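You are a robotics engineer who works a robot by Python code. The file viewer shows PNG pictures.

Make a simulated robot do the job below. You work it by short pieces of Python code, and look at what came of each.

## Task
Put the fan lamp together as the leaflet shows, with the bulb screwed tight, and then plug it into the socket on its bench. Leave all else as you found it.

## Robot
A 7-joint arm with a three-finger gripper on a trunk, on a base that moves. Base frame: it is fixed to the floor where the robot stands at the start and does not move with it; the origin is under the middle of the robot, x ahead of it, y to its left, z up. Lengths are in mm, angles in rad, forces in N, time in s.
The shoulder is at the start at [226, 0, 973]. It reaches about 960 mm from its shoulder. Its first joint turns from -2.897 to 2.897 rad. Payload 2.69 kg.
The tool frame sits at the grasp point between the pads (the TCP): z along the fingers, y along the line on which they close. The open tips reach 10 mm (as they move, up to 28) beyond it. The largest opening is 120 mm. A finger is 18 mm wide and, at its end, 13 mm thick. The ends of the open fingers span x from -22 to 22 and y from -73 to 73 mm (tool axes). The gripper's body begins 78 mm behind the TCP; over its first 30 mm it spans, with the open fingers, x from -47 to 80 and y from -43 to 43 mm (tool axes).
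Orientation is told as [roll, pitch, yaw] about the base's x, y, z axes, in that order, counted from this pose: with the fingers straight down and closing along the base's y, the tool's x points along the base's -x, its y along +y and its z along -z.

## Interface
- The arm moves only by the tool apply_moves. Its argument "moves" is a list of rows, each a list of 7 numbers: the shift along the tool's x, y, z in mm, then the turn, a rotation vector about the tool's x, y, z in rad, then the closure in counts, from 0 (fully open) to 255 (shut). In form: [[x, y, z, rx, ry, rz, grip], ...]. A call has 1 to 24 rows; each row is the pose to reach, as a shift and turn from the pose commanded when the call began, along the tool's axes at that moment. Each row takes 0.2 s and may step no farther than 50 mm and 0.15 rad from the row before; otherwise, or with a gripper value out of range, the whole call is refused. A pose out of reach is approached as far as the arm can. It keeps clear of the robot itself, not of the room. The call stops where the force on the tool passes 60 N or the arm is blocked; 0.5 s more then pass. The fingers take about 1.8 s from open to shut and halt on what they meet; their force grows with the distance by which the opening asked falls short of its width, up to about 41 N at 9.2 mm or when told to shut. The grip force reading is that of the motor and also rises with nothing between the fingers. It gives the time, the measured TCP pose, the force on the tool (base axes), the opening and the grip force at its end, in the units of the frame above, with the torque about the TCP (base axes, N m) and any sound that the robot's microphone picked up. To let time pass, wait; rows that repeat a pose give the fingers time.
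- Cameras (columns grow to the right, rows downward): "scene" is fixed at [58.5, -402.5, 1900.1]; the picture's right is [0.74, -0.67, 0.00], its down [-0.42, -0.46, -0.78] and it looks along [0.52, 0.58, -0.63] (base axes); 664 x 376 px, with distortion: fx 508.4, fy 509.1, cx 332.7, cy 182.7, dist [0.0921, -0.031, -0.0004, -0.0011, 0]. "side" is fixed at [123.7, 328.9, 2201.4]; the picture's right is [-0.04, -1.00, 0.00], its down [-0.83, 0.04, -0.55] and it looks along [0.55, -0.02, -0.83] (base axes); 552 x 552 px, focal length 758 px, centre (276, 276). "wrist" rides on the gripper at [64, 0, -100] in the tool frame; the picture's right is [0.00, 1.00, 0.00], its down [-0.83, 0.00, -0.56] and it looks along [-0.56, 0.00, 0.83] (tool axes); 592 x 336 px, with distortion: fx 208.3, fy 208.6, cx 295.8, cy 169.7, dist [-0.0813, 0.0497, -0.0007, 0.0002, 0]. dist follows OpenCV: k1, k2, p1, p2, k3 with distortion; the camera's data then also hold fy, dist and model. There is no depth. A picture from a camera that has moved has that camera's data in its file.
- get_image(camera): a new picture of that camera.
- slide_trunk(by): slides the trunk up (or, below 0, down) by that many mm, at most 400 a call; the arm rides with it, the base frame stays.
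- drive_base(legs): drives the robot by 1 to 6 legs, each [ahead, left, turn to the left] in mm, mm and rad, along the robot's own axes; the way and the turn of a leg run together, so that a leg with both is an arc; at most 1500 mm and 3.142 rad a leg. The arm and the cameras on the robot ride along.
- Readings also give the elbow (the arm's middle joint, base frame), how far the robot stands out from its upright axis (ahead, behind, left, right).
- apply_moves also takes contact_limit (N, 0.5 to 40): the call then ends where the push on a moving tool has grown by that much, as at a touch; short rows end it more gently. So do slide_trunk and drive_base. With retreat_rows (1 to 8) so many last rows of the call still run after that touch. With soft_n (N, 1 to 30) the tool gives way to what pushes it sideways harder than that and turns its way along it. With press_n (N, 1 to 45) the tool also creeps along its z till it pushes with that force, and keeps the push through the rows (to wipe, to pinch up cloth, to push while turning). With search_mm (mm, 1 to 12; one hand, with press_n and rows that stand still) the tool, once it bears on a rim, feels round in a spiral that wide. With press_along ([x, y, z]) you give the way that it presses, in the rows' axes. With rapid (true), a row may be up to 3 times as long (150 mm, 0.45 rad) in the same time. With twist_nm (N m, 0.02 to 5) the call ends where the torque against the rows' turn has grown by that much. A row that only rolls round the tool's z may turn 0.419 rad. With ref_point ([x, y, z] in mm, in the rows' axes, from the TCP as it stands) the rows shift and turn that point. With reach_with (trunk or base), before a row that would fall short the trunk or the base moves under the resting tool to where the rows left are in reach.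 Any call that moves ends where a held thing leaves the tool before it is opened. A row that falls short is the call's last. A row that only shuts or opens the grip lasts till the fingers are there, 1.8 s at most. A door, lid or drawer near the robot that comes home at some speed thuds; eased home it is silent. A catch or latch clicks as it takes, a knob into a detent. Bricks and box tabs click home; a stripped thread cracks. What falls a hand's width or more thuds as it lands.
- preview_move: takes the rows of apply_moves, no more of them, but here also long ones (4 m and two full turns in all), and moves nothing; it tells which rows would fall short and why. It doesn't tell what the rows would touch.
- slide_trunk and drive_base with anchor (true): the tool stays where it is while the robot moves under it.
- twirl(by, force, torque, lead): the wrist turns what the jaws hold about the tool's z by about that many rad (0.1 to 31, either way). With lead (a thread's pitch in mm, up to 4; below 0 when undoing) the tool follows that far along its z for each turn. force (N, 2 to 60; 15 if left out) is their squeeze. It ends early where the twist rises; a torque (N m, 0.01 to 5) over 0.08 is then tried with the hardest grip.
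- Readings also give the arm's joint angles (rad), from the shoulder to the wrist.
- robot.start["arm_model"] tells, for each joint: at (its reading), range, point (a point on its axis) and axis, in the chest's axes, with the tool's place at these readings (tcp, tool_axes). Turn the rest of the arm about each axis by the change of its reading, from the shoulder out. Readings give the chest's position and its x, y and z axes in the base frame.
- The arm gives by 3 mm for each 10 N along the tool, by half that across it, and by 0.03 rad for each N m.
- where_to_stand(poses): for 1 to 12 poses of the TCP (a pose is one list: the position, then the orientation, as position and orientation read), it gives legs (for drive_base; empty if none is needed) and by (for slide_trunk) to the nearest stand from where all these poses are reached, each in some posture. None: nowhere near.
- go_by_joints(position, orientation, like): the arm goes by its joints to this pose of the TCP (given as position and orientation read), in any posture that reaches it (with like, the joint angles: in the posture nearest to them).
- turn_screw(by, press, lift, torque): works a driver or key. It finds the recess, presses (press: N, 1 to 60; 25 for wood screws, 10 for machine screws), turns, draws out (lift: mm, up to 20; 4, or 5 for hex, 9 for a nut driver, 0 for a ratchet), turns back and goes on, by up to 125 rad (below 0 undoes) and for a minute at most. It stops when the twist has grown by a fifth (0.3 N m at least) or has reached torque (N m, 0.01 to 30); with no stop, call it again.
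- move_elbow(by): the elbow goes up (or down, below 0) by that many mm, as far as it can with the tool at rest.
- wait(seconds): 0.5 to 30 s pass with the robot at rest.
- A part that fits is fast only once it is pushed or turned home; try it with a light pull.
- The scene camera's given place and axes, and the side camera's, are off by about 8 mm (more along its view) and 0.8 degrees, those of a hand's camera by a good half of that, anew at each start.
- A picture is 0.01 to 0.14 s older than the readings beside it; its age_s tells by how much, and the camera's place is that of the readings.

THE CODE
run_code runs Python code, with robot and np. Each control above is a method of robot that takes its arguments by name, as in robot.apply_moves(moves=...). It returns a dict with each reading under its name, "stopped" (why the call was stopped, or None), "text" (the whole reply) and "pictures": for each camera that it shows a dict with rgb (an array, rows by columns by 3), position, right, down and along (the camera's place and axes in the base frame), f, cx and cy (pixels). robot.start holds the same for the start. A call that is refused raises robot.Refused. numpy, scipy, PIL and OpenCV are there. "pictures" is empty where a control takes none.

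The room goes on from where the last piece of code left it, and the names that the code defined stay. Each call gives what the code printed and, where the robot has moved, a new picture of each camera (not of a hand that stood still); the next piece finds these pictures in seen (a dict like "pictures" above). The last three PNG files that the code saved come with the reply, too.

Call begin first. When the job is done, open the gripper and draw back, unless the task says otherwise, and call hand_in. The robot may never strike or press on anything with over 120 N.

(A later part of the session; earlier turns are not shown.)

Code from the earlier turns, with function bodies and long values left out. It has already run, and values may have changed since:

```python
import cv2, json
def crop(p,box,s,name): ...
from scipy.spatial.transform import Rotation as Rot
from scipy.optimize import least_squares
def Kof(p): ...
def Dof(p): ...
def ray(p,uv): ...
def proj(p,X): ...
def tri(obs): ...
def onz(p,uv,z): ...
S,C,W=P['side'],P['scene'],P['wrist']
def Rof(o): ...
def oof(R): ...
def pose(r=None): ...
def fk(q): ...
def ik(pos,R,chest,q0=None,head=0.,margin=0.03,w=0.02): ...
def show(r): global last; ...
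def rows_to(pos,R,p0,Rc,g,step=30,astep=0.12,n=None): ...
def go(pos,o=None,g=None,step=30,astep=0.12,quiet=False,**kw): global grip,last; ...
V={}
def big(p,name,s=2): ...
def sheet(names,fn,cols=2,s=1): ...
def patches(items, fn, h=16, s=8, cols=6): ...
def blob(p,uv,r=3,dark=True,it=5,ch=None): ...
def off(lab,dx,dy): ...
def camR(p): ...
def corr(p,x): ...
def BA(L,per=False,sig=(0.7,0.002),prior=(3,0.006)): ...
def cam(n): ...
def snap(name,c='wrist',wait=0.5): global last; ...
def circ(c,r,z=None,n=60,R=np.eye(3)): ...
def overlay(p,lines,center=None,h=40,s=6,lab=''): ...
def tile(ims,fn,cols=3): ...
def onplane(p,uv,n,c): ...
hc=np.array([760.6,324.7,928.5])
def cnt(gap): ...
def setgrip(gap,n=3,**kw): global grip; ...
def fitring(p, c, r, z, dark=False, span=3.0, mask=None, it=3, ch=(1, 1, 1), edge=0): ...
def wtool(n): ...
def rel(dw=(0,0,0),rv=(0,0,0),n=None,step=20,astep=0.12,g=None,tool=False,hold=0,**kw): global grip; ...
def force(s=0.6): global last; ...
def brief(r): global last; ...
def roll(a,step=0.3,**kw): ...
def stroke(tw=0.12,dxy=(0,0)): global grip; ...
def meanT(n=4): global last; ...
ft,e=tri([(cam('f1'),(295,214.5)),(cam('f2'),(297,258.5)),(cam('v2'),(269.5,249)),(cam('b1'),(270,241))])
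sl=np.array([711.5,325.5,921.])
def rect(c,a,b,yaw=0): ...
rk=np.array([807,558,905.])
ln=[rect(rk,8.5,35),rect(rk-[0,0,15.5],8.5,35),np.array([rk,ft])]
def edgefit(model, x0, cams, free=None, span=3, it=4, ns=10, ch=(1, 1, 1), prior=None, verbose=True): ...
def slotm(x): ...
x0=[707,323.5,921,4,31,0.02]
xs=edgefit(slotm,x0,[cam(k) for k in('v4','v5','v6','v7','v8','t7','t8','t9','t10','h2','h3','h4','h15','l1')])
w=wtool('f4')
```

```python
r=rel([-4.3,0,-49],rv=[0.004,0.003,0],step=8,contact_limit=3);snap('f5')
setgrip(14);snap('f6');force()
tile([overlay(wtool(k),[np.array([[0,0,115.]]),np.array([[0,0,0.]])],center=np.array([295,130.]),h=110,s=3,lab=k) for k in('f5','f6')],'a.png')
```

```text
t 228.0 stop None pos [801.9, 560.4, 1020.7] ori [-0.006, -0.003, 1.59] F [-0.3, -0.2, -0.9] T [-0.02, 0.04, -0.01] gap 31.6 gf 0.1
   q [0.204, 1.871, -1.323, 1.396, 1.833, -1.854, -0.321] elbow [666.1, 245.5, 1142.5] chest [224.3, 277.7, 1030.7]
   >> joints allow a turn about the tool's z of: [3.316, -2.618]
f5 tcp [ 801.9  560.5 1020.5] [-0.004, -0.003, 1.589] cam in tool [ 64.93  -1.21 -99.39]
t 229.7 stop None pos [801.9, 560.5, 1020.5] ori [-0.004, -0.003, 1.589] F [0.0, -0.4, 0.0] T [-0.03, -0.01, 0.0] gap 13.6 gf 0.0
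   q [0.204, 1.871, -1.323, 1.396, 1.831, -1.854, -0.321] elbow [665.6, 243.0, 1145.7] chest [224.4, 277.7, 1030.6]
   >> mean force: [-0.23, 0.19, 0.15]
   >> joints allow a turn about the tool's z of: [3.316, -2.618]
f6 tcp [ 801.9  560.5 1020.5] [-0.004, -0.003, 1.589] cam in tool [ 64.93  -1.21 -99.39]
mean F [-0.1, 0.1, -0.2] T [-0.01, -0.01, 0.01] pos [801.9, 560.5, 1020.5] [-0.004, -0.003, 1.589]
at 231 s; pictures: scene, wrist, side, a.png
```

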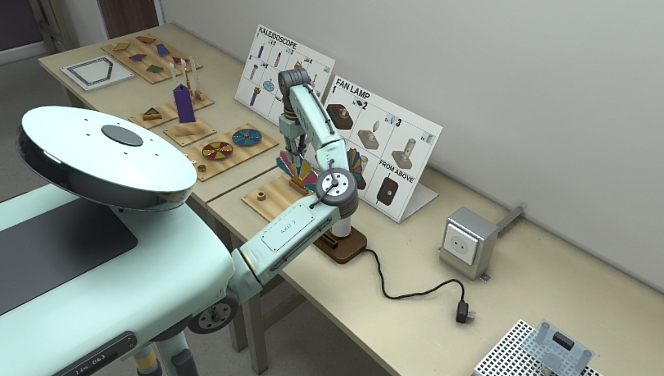

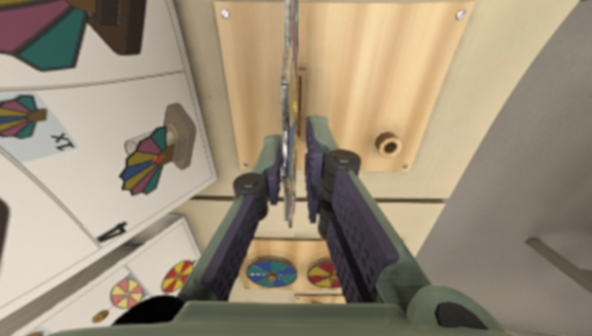

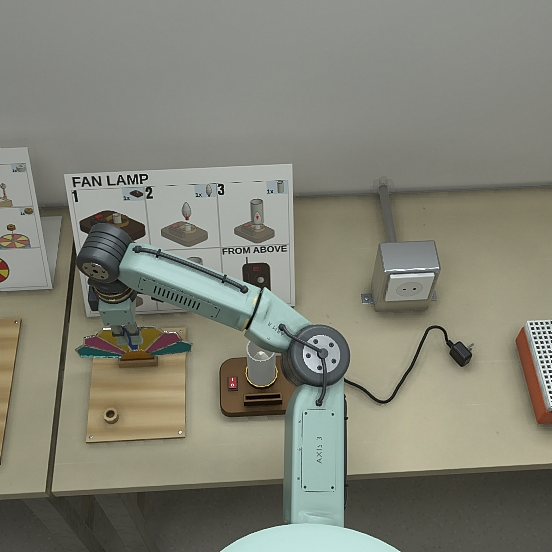

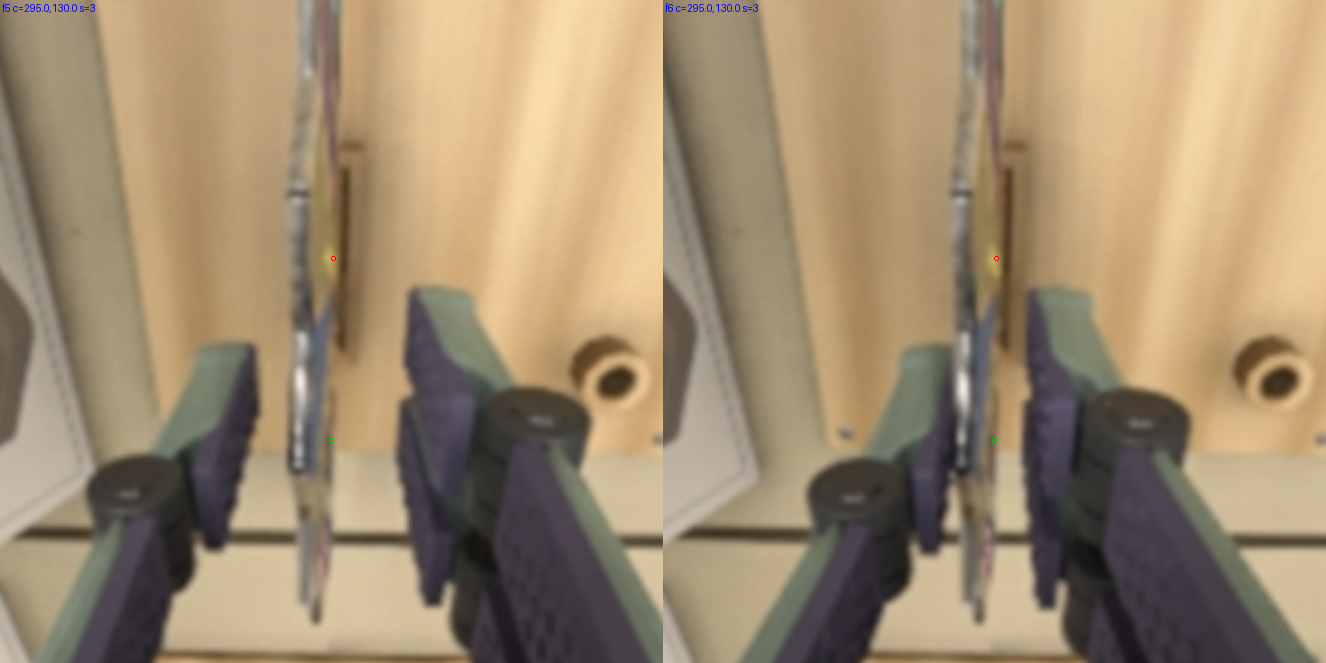

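```python
setgrip(0,4);force();snap('f7')
tile([overlay(wtool(k),[np.array([[0,0,115.]]),np.array([[0,0,0.]])],center=np.array([295,130.]),h=110,s=3,lab=k) for k in('f6','f7')],'a.png')
```

```text
t 232.4 stop None pos [801.9, 560.5, 1020.4] ori [-0.004, -0.003, 1.59] F [0.6, -0.6, 0.0] T [-0.03, 0.02, 0.02] gap 3.9 gf 39.4
   q [0.204, 1.871, -1.323, 1.396, 1.833, -1.854, -0.321] elbow [665.6, 243.0, 1145.7] chest [224.4, 277.7, 1030.6]
   >> mean force: [-0.01, 0.07, -0.03]
   >> joints allow a turn about the tool's z of: [3.316, -2.618]
mean F [0.0, -0.3, 0.8] T [-0.03, 0.02, 0.02] pos [801.9, 560.5, 1020.4] [-0.004, -0.003, 1.59]
f7 tcp [ 801.9  560.5 1020.4] [-0.004, -0.003, 1.59] cam in tool [ 64.93  -1.25 -99.39]
at 234 s; pictures: scene, wrist, side, a.png
```

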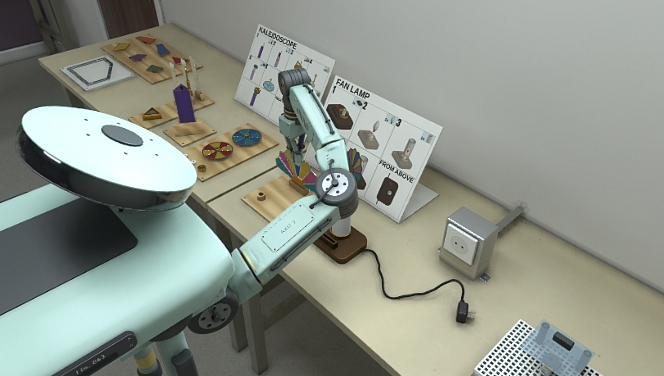

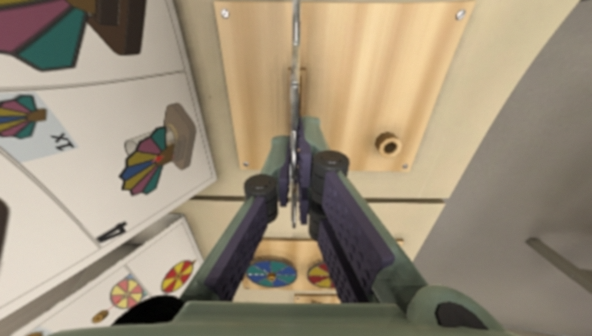

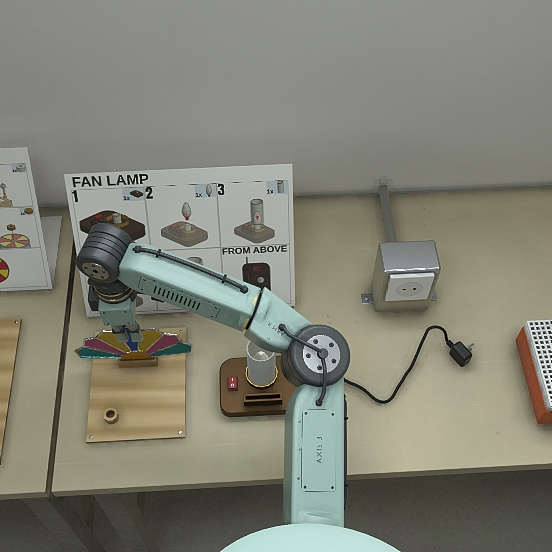

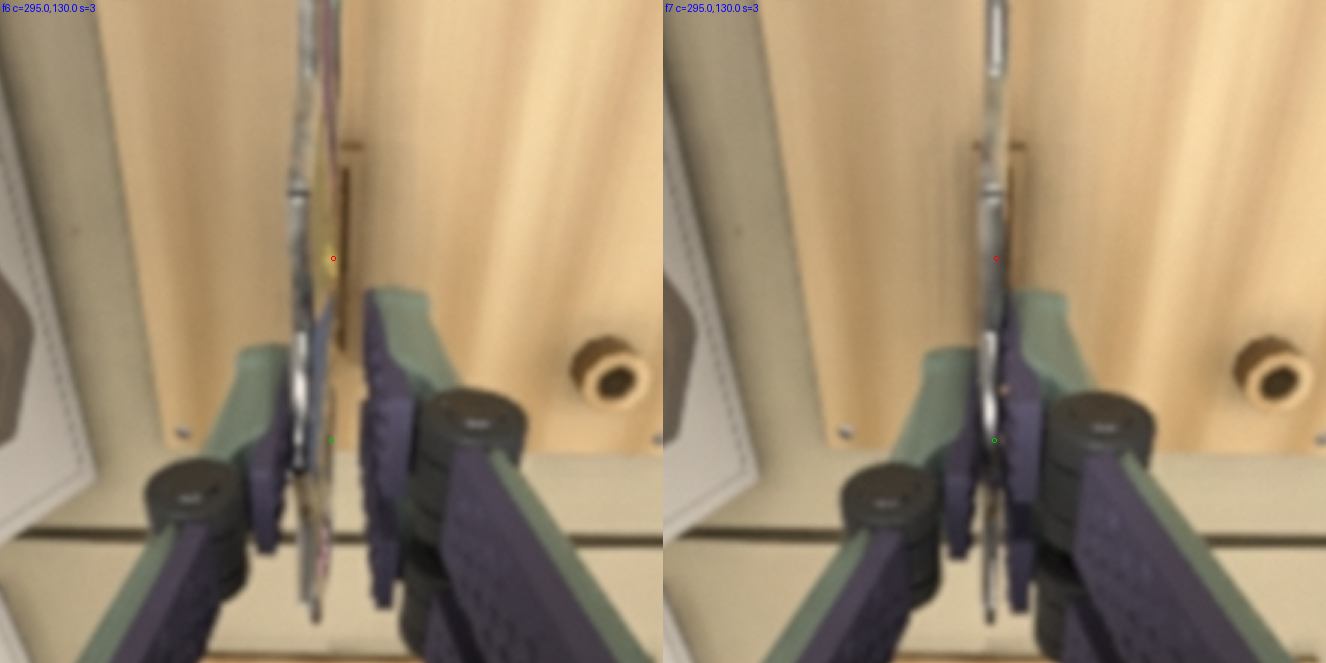

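```python
r=rel([0,0,25],step=4,contact_limit=6)
if not r['stopped']:
    rel([0,0,32],step=15);force()
    go([698,560,1078],[-0.002,-0.001,1.592],step=20,quiet=True)
    go([698,324.5,1078],[0,0,1.592],step=20,quiet=True)
    r=go([707.3,324.3,1060],[0,0,1.592],step=10,contact_limit=3)
snap('f8');snap('s1','side',0);snap('c','scene',0)
tile([overlay(wtool('f8'),[rect([0,0,V['f8']['tcp'][2]-921],31.5,4)],center=np.array([295,100.]),h=55,s=6),overlay(V['s1'],[np.array([hc])],center=np.array([262,385.]),h=41,s=8)],'a.png')
```

```text
t 235.3 stop None pos [802.3, 561.2, 1044.7] ori [-0.004, -0.003, 1.589] F [0.1, 0.0, -1.8] T [0.0, -0.01, -0.03] gap 3.9 gf 38.8
   q [0.19, 1.908, -1.309, 1.349, 1.854, -1.883, -0.34] elbow [663.7, 246.7, 1157.5] chest [225.2, 278.7, 1032.4]
   >> joints allow a turn about the tool's z of: [3.316, -2.618]
t 236.4 stop None pos [802.7, 561.7, 1078.6] ori [-0.004, -0.003, 1.589] F [-0.5, 0.9, -2.6] T [-0.01, -0.02, -0.01] gap 3.9 gf 39.8
   q [0.159, 1.948, -1.279, 1.272, 1.866, -1.937, -0.363] elbow [655.0, 261.4, 1172.1] chest [225.4, 278.8, 1032.3]
   >> joints allow a turn about the tool's z of: [3.316, -2.618]
mean F [-0.6, 0.7, -2.0] T [-0.02, -0.03, 0.0] pos [802.6, 561.7, 1078.4] [-0.004, -0.003, 1.589]
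t 242.6 stop None pos [706.7, 323.2, 1057.6] ori [0.001, 0.001, 1.59] F [-1.5, 0.8, -2.4] T [-0.02, -0.02, -0.01] gap 3.9 gf 38.5
   q [0.941, 1.901, -1.059, 1.939, 2.087, -1.895, -0.419] elbow [549.0, 26.2, 1164.8] chest [224.7, 277.9, 1030.8]
   >> joints allow a turn about the tool's z of: [3.491, -2.618]
f8 tcp [ 706.7  323.2 1057.8] [0.001, 0.001, 1.59] cam in tool [ 64.02  -0.47 -98.94]
at 243 s; pictures: scene, wrist, side, a.png
```

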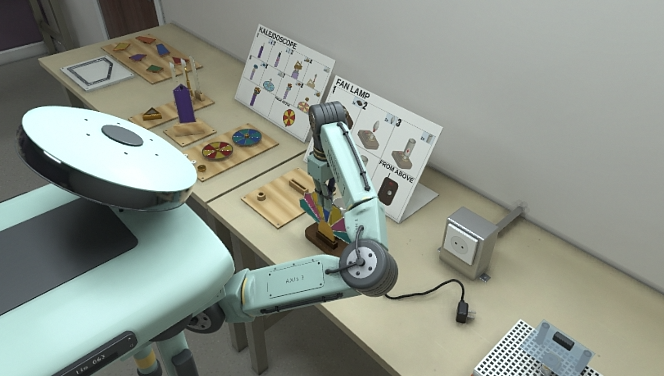

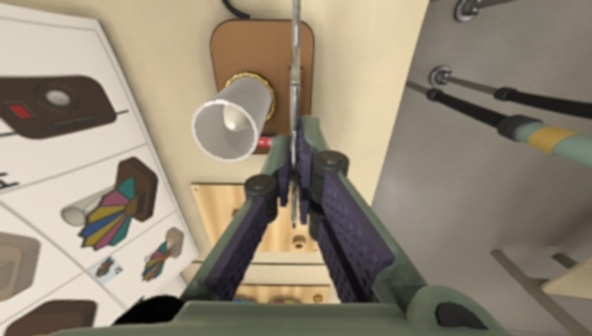

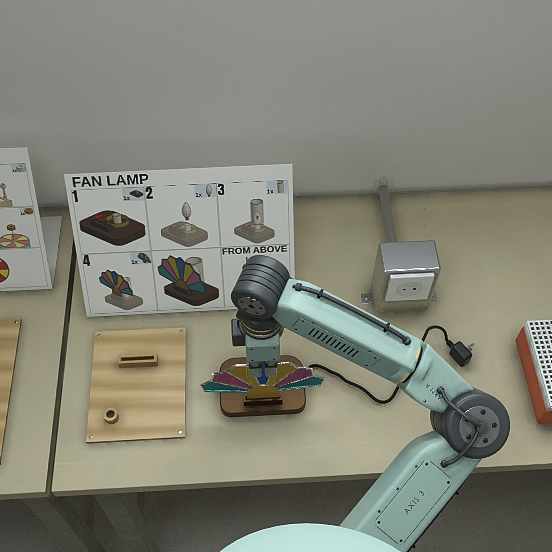

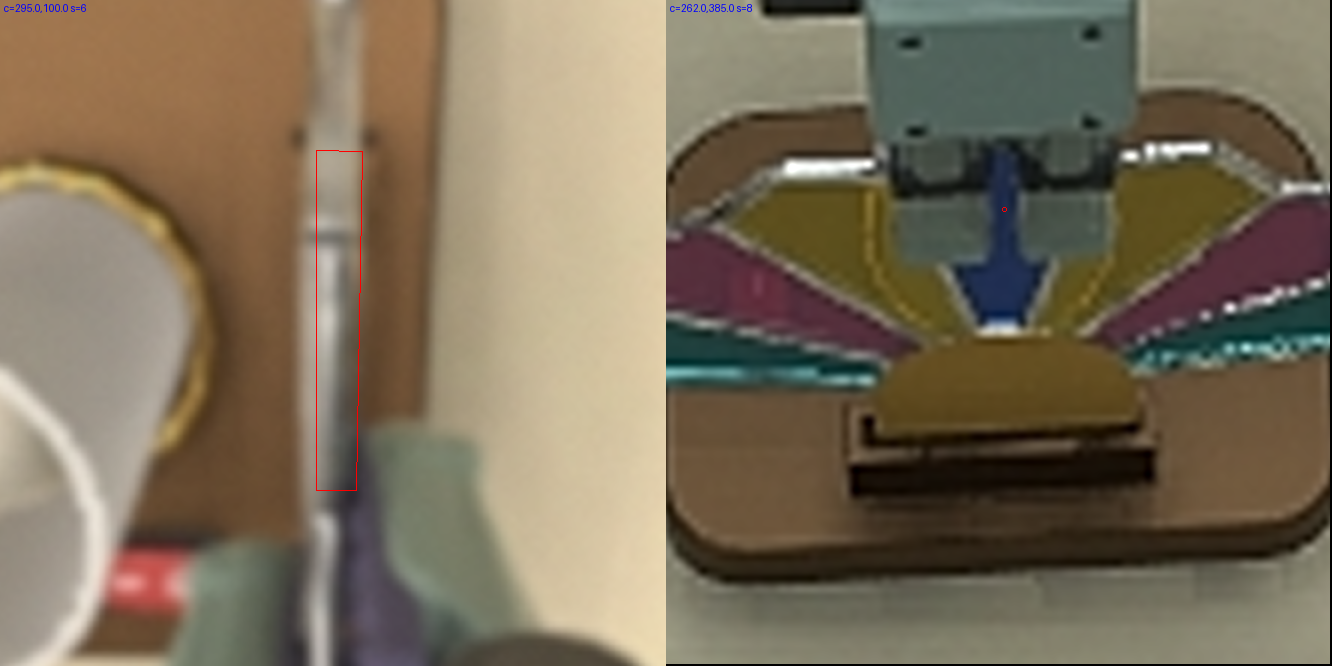

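```python
rel([0.7,1.0,0],n=1,hold=1);snap('f9');snap('s0','side',0)
r=rel([0,0,-30],n=24,contact_limit=3.5);force();snap('f10');snap('s1','side',0)
tile([overlay(V[k],[np.array([hc])],center=np.array([262,392.]),h=30,s=10) for k in('s0','s1')],'a.png')
```

```text
t 243.9 stop None pos [707.2, 323.6, 1057.7] ori [0.001, 0.001, 1.59] F [0.9, 0.1, -1.8] T [0.02, 0.03, -0.04] gap 3.9 gf 39.5
   q [0.939, 1.901, -1.059, 1.937, 2.087, -1.894, -0.419] elbow [548.4, 25.2, 1160.8] chest [224.7, 277.8, 1030.6]
   >> joints allow a turn about the tool's z of: [3.491, -2.618]
f9 tcp [ 707.2  323.6 1057.8] [0.001, 0.001, 1.59] cam in tool [ 64.02  -0.47 -98.84]
t 249.3 stop stopped in row 22: the force on the tool changed by as much as was asked; the commanded pose now lies on the row's line, as far along as the tool got pos [707.2, 325.0, 1034.7] ori [0.001, 0.001, 1.59] F [-0.5, 0.3, -1.3] T [0.0, 0.0, 0.02] gap 3.9 gf 39.0
   q [0.942, 1.862, -1.089, 1.984, 2.051, -1.869, -0.403] elbow [551.7, 19.6, 1149.2] chest [224.7, 277.8, 1030.6]
   >> joints allow a turn about the tool's z of: [3.491, -2.618]
   >> stopped in row 22: the force on the tool changed by as much as was asked; the commanded pose now lies on the row's line, as far along as the tool got
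mean F [0.9, -1.1, -2.2] T [0.01, -0.02, 0.03] pos [707.3, 324.9, 1034.8] [0.001, 0.001, 1.59]
f10 tcp [ 707.3  324.9 1034.8] [0.001, 0.001, 1.59] cam in tool [ 65.31   0.05 -99.13]
at 250 s; pictures: scene, wrist, side, a.png
```

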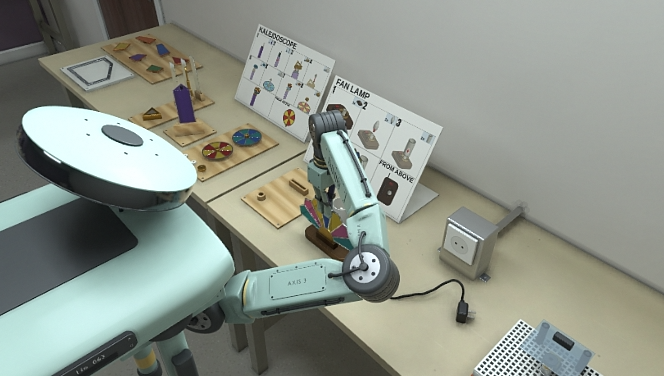

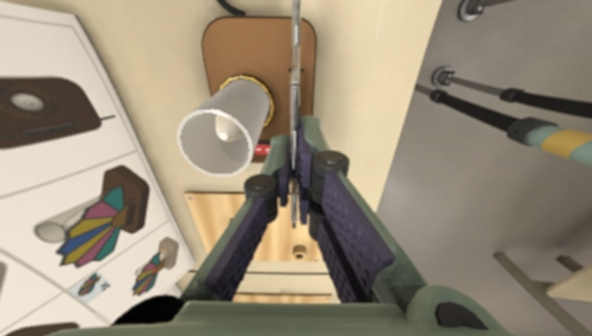

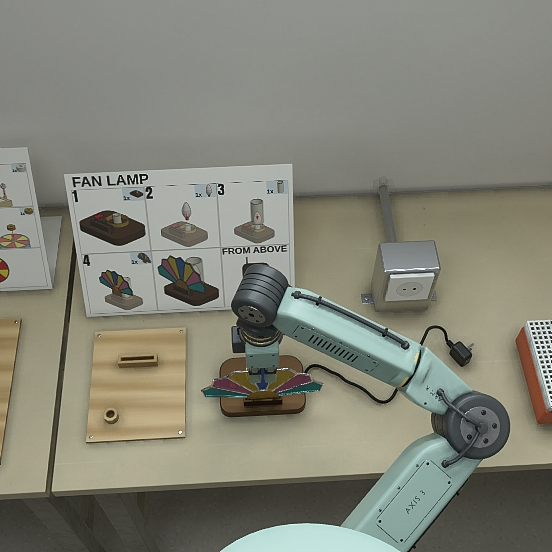

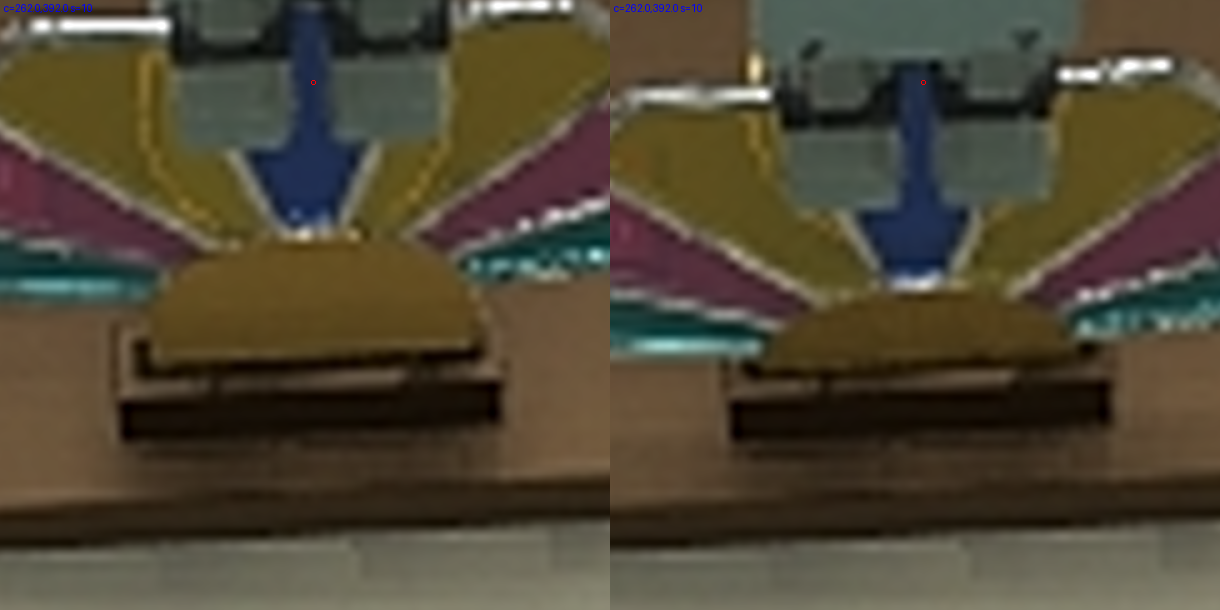

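```python
r=rel([0,0,0],n=1,hold=6,press_n=5)
rel([0,0,1.2],n=1,hold=1)
setgrip(12);setgrip(22);snap('f11')
r=rel([0,0,62],step=8,contact_limit=3)
snap('f12')
r=go([640,325,1105],[0,-0.1,0.6],g=0,quiet=True)
r=go([620,325,1060],[0,-0.35,0]);snap('f13')
sheet(['f12','f13'],'a.png',cols=1,s=2)
```

```text
t 252.0 stop None pos [707.2, 324.5, 1034.6] ori [0.001, -0.001, 1.591] F [0.0, -0.2, 2.9] T [0.09, -0.03, 0.01] gap 3.9 gf 39.5
   q [0.944, 1.859, -1.087, 1.986, 2.049, -1.869, -0.403] elbow [549.3, 22.1, 1151.4] chest [224.5, 277.8, 1030.7]
   >> mean force: [-0.08, -0.39, 2.65]
   >> joints allow a turn about the tool's z of: [3.491, -2.618]
t 252.6 stop None pos [707.2, 324.8, 1034.6] ori [-0.001, -0.001, 1.592] F [-0.2, -0.4, 0.6] T [0.06, -0.05, -0.04] gap 3.9 gf 39.0
   q [0.956, 1.881, -1.101, 1.986, 2.061, -1.847, -0.415] elbow [547.0, 23.2, 1156.7] chest [225.0, 277.8, 1030.4]
   >> joints allow a turn about the tool's z of: [3.491, -2.618]
t 253.5 stop None pos [706.2, 322.5, 1034.4] ori [0.002, -0.001, 1.589] F [0.2, -0.6, -0.5] T [0.03, 0.0, -0.01] gap 12.0 gf 0.1
   q [0.956, 1.88, -1.103, 1.988, 2.059, -1.845, -0.415] elbow [547.0, 23.2, 1156.7] chest [225.0, 277.7, 1030.3]
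   >> mean force: [-0.05, 0.17, 0.07]
   >> joints allow a turn about the tool's z of: [3.491, -2.618]
t 254.5 stop None pos [706.2, 322.5, 1034.4] ori [0.002, -0.001, 1.589] F [-0.5, -1.2, -0.7] T [0.03, -0.01, 0.01] gap 22.1 gf 0.0
   q [0.956, 1.88, -1.103, 1.988, 2.059, -1.845, -0.415] elbow [547.0, 23.2, 1156.7] chest [225.0, 277.7, 1030.3]
   >> mean force: [-0.04, -0.26, -0.01]
   >> joints allow a turn about the tool's z of: [3.491, -2.618]
f11 tcp [ 706.2  322.5 1034.4] [0.002, -0.001, 1.589] cam in tool [ 64.44  -1.43 -99.07]
t 258.0 stop None pos [705.7, 323.9, 1095.5] ori [0.002, -0.001, 1.589] F [-0.2, -0.3, 0.4] T [-0.03, 0.0, 0.0] gap 22.1 gf 0.0
   q [0.927, 1.962, -1.019, 1.859, 2.14, -1.936, -0.438] elbow [545.4, 37.6, 1186.7] chest [226.5, 277.5, 1029.6]
   >> joints allow a turn about the tool's z of: [3.491, -2.618]
f12 tcp [ 705.7  323.9 1095.3] [0.002, -0.001, 1.589] cam in tool [  64.65   -1.72 -100.27]
t 262.4 stop None pos [618.4, 325.7, 1061.5] ori [0.0, -0.351, 0.005] F [-0.4, 0.7, 0.3] T [0.0, -0.02, 0.01] gap 119.5 gf 0.0
   q [1.234, 1.981, -0.777, 2.379, 2.086, -1.663, 1.347] elbow [453.0, -14.9, 1197.4] chest [226.2, 277.5, 1029.8]
   >> joints allow a turn about the tool's z of: [0.349, -4.538]
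f13 tcp [ 618.6  325.7 1061.1] [-0.001, -0.349, 0.005] cam in tool [ 64.08  -1.43 -98.23]
at 263 s; pictures: scene, wrist, side, a.png
```

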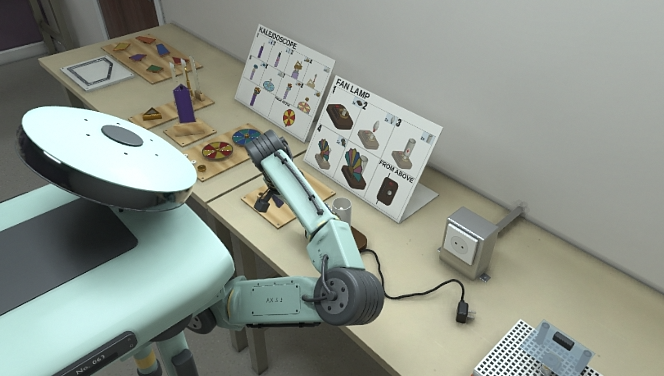

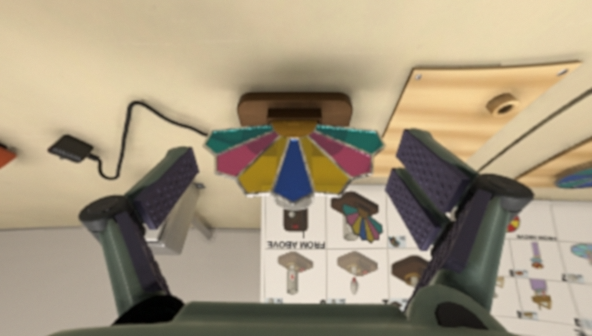

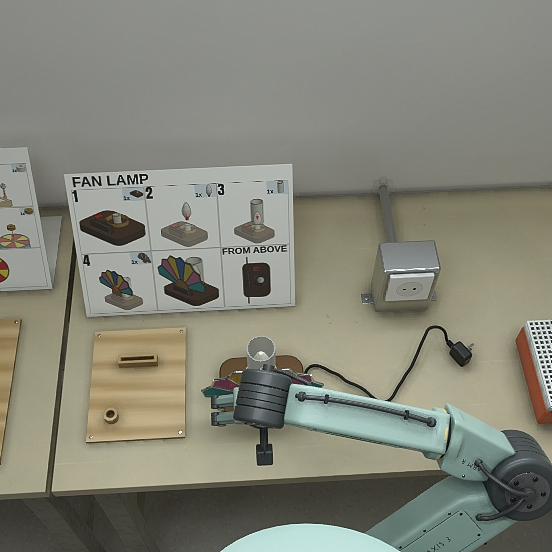

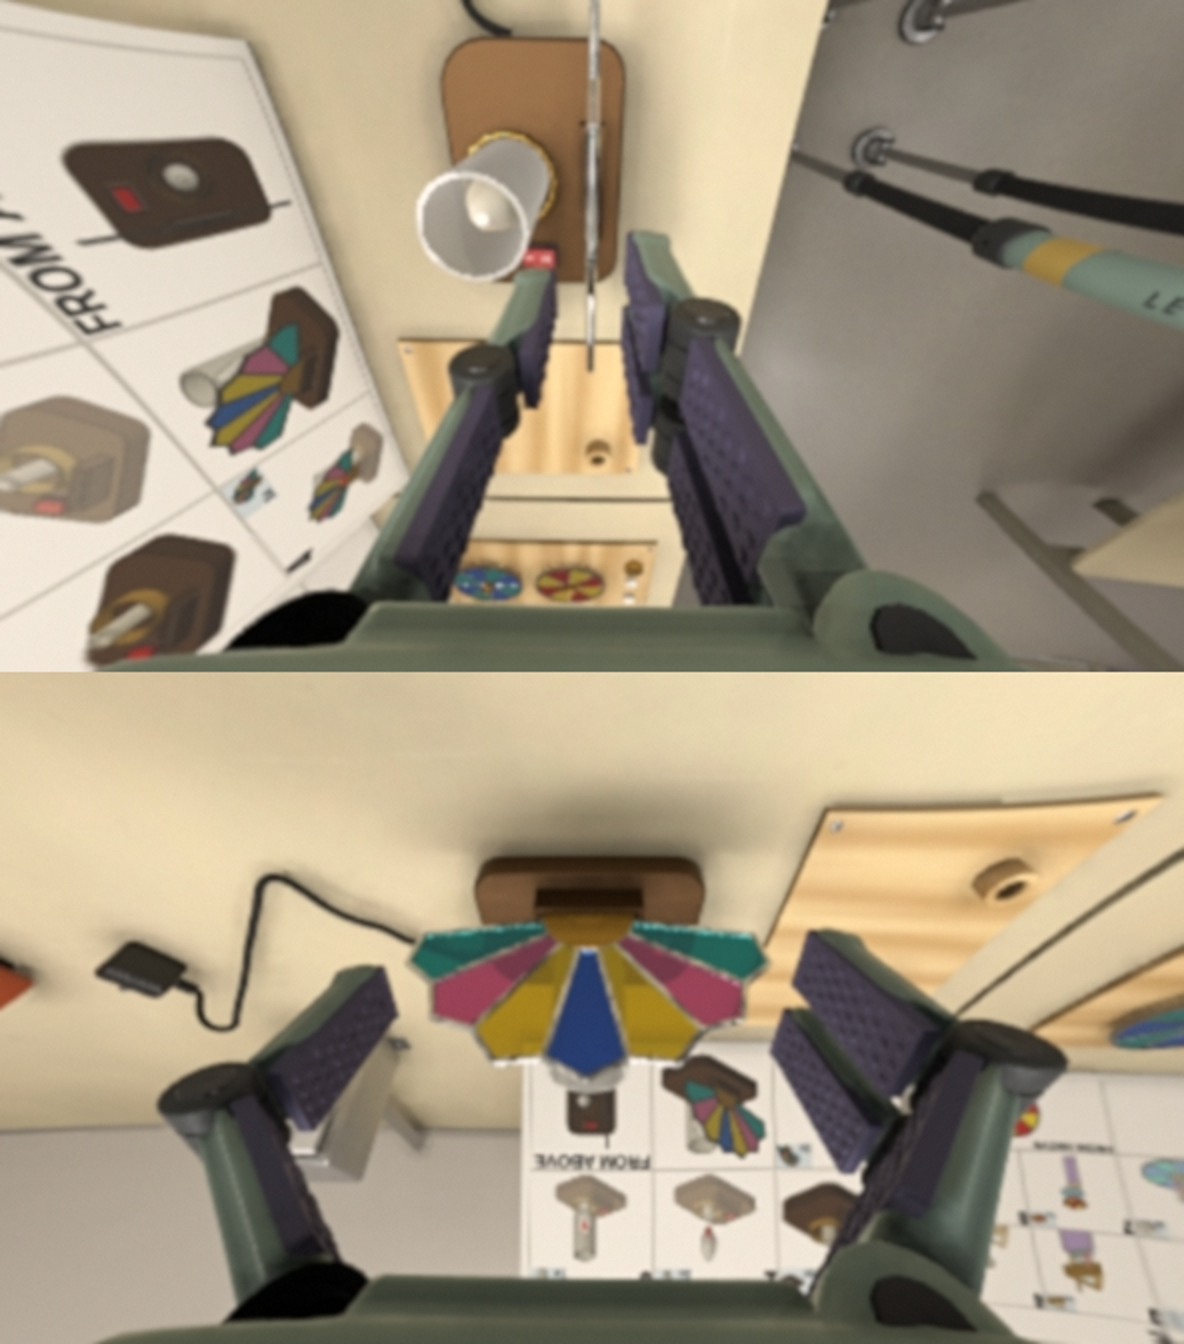

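```python
r=show(robot.drive_base(legs=[[0,-280,0]]))
go([720,-40,1060],[0,0,0],quiet=True);snap('p1')
go([770,-55,985],[0,0,0],quiet=True);snap('p2')
r=go([775,-45,960],[0,0,-0.95]);snap('p3')
sheet(['p2','p3'],'a.png',cols=1,s=2);big(V['p1'],'b.png')
```

```text
t 265.7 stop None pos [618.6, 50.0, 1060.5] ori [0.0, -0.35, 0.007] F [-0.2, -0.4, -0.7] T [-0.03, 0.02, 0.01] gap 119.5 gf 0.0
   q [1.234, 1.979, -0.778, 2.379, 2.086, -1.663, 1.344] elbow [453.2, -288.7, 1199.4] chest [225.0, 2.0, 1030.1]
p1 tcp [ 721.2  -39.4 1058.4] [0.004, -0.002, 0.002] cam in tool [ 65.5   -1.27 -99.44]
p2 tcp [768.3 -58.1 986.1] [-0.001, 0.005, 0.003] cam in tool [  64.1    -0.51 -100.18]
t 271.4 stop None pos [775.2, -43.8, 959.3] ori [-0.002, -0.004, -0.953] F [0.3, -0.1, 0.2] T [-0.02, 0.0, 0.02] gap 119.5 gf 0.0
   q [1.105, 1.915, -1.379, 1.88, 1.953, -1.642, 1.775] elbow [507.8, -283.2, 1156.3] chest [226.8, -0.5, 1029.0]
   >> joints allow a turn about the tool's z of: [1.222, -4.887]
p3 tcp [775.2 -43.7 959.3] [-0.003, -0.004, -0.95] cam in tool [  62.77    0.24 -100.45]
at 272 s; pictures: scene, wrist, side, a.png, b.png
```

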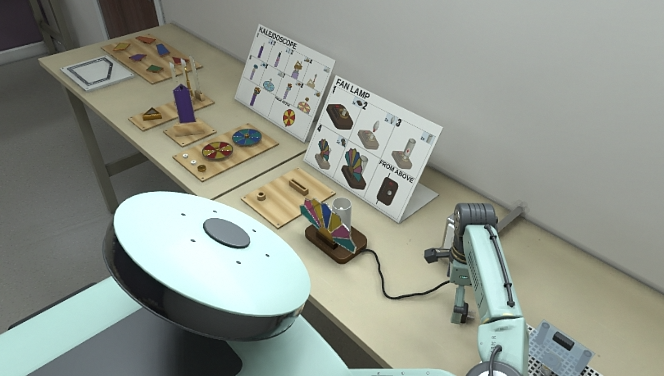

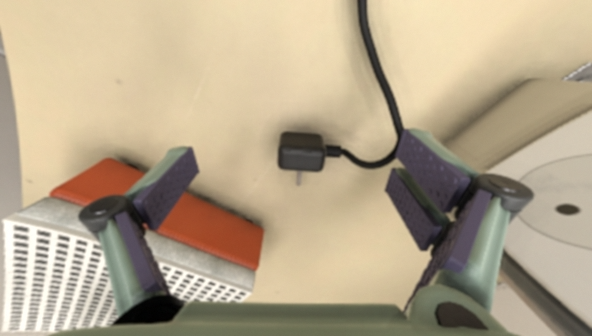

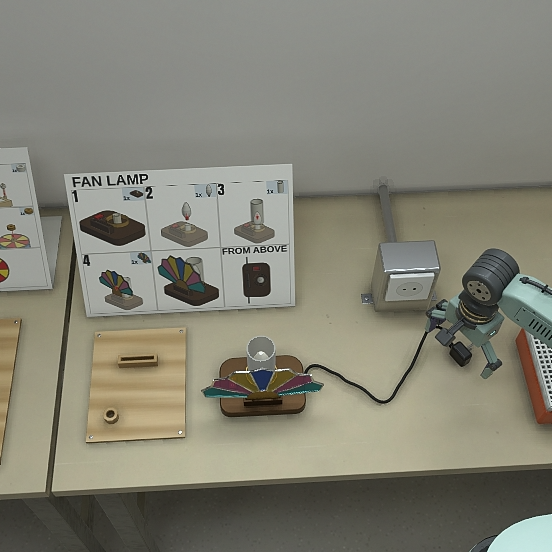

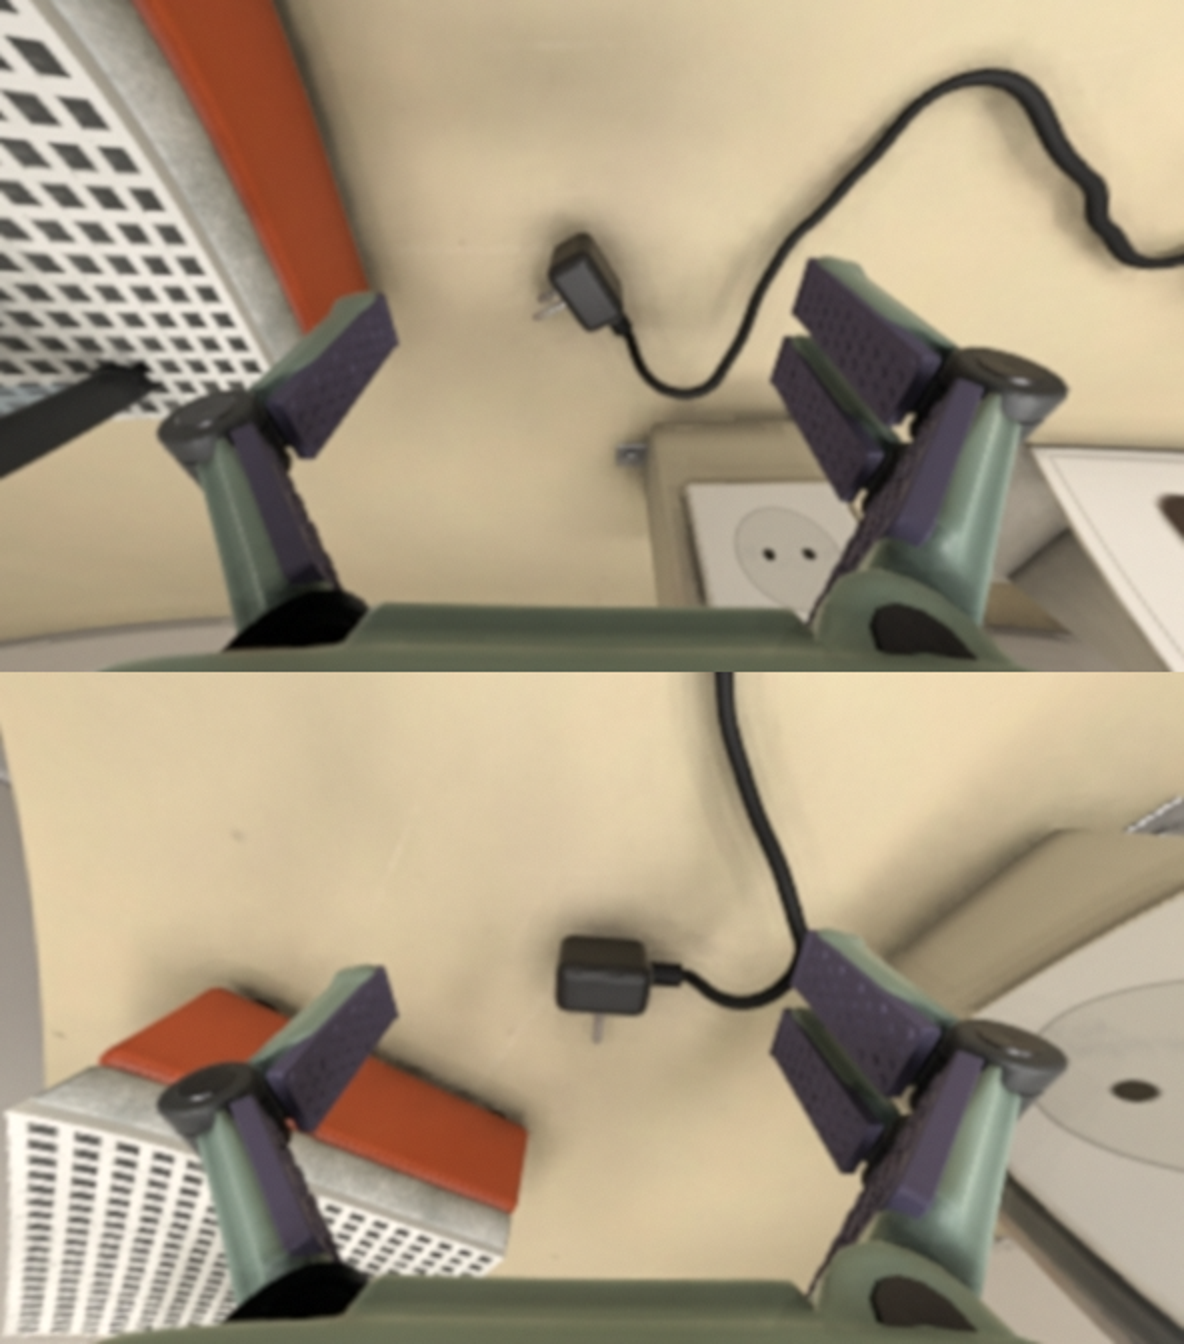

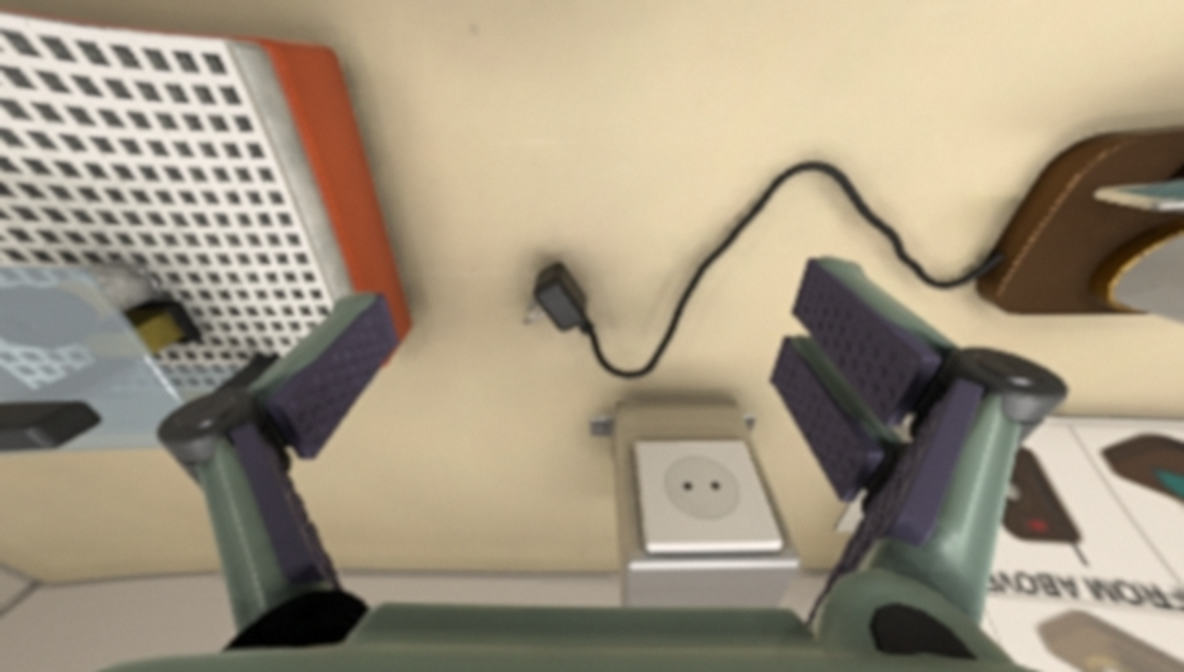

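```python
hA=tri([(cam('p1'),blob(V['p1'],(344,243),3)),(cam('p2'),blob(V['p2'],(384.5,277),4)),(cam('p3'),blob(V['p3'],(567.5,209.5),12)),(cam('t11'),blob(V['t11'],(101,231.5),3)),(cam('t10'),blob(V['t10'],(73,209.5),4))]);print('hole -y',hA)
hB=tri([(cam('p1'),blob(V['p1'],(357.5,243),3)),(cam('p2'),blob(V['p2'],(404.5,277),4)),(cam('t11'),blob(V['t11'],(113.5,231.5),3)),(cam('t10'),blob(V['t10'],(89,209.5),4))]);print('hole +y',hB)
print('orange corner near/top',tri([(cam('p1'),(165,23)),(cam('p3'),(109,158))]))
print('orange far',tri([(cam('p1'),(205,162)),(cam('p3'),(263,230))]))
print('grid near',tri([(cam('p1'),(113,20)),(cam('p3'),(4,219))]))
print('plate corner',tri([(cam('p1'),(44,134)),(C,(543,320))]),tri([(cam('p1'),(44,134)),(C,(522,346))]),tri([(cam('p1'),(102,223)),(C,(543,320))]))
def plugm(x):
    c=np.array([x[0],x[1],x[2]]);Rz=Rot.from_euler('z',x[3]).as_matrix()
    return c,Rz
def boxlines(c,Rm,h):
    out=[]
    for z in(-1,1): out.append(c+(np.array([[-1,-1,z],[1,-1,z],[1,1,z],[-1,1,z],[-1,-1,z]])*h)@Rm.T)
    for a in(-1,1):
        for b in(-1,1): out.append(c+(np.array([[a,b,-1],[a,b,1]])*h)@Rm.T)
    return out
def pluglines(c,Rm,h,pl=19):
    out=boxlines(c,Rm,np.array(h))
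    for z in(-9.5,9.5): out.append(c+np.array([[h[0],0,z],[h[0]+pl,0,z]])@Rm.T)
    out.append(c+np.array([[0,h[1],0],[0,h[1]+12,0]])@Rm.T)
    return out
print('pin tip',tri([(cam('p1'),(263.5,160.5)),(cam('p2'),(267.5,159)),(cam('p3'),(298.5,184))]))
print('grommet end',tri([(cam('p2'),(313.5,166)),(cam('p3'),(341,151.5)),(cam('p1'),(294.5,165))]))
pc=np.array([793,-59,901.]);Rp=Rot.from_euler('z',-0.95).as_matrix()
ln=pluglines(pc,Rp,[10.5,17,17])
tile([overlay(cam(k),ln,h=36,s=6,lab=k) for k in('p1','p2','p3','t6','l1','v4')],'a.png')
```

```text
hole -y (array([893.05,  28.05, 980.34]), [0.8, 1.6, 1.6, 1.2, 1.6])
hole +y (array([892.73,  46.87, 979.85]), [0.5, 2.0, 0.8, 1.3])
orange corner near/top (array([ 648.57, -184.09,  886.1 ]), [1.1, 1.1])
orange far (array([ 824.47, -177.85,  890.13]), [1.6, 1.6])
grid near (array([ 650.43, -180.22,  965.28]), [0.9, 0.9])
plate corner (array([ 741.61, -215.44, 1050.19]), [34.8, 34.8]) (array([ 719.86, -216.49, 1024.82]), [2.8, 2.8]) (array([ 800.03, -214.05, 1033.07]), [0.9, 0.9])
pin tip (array([809.94, -85.2 , 906.91]), [1.6, 1.1, 0.5])
grommet end (array([822.04, -39.57, 899.17]), [1.3, 0.5, 1.7])
at 272 s; pictures: a.png
```

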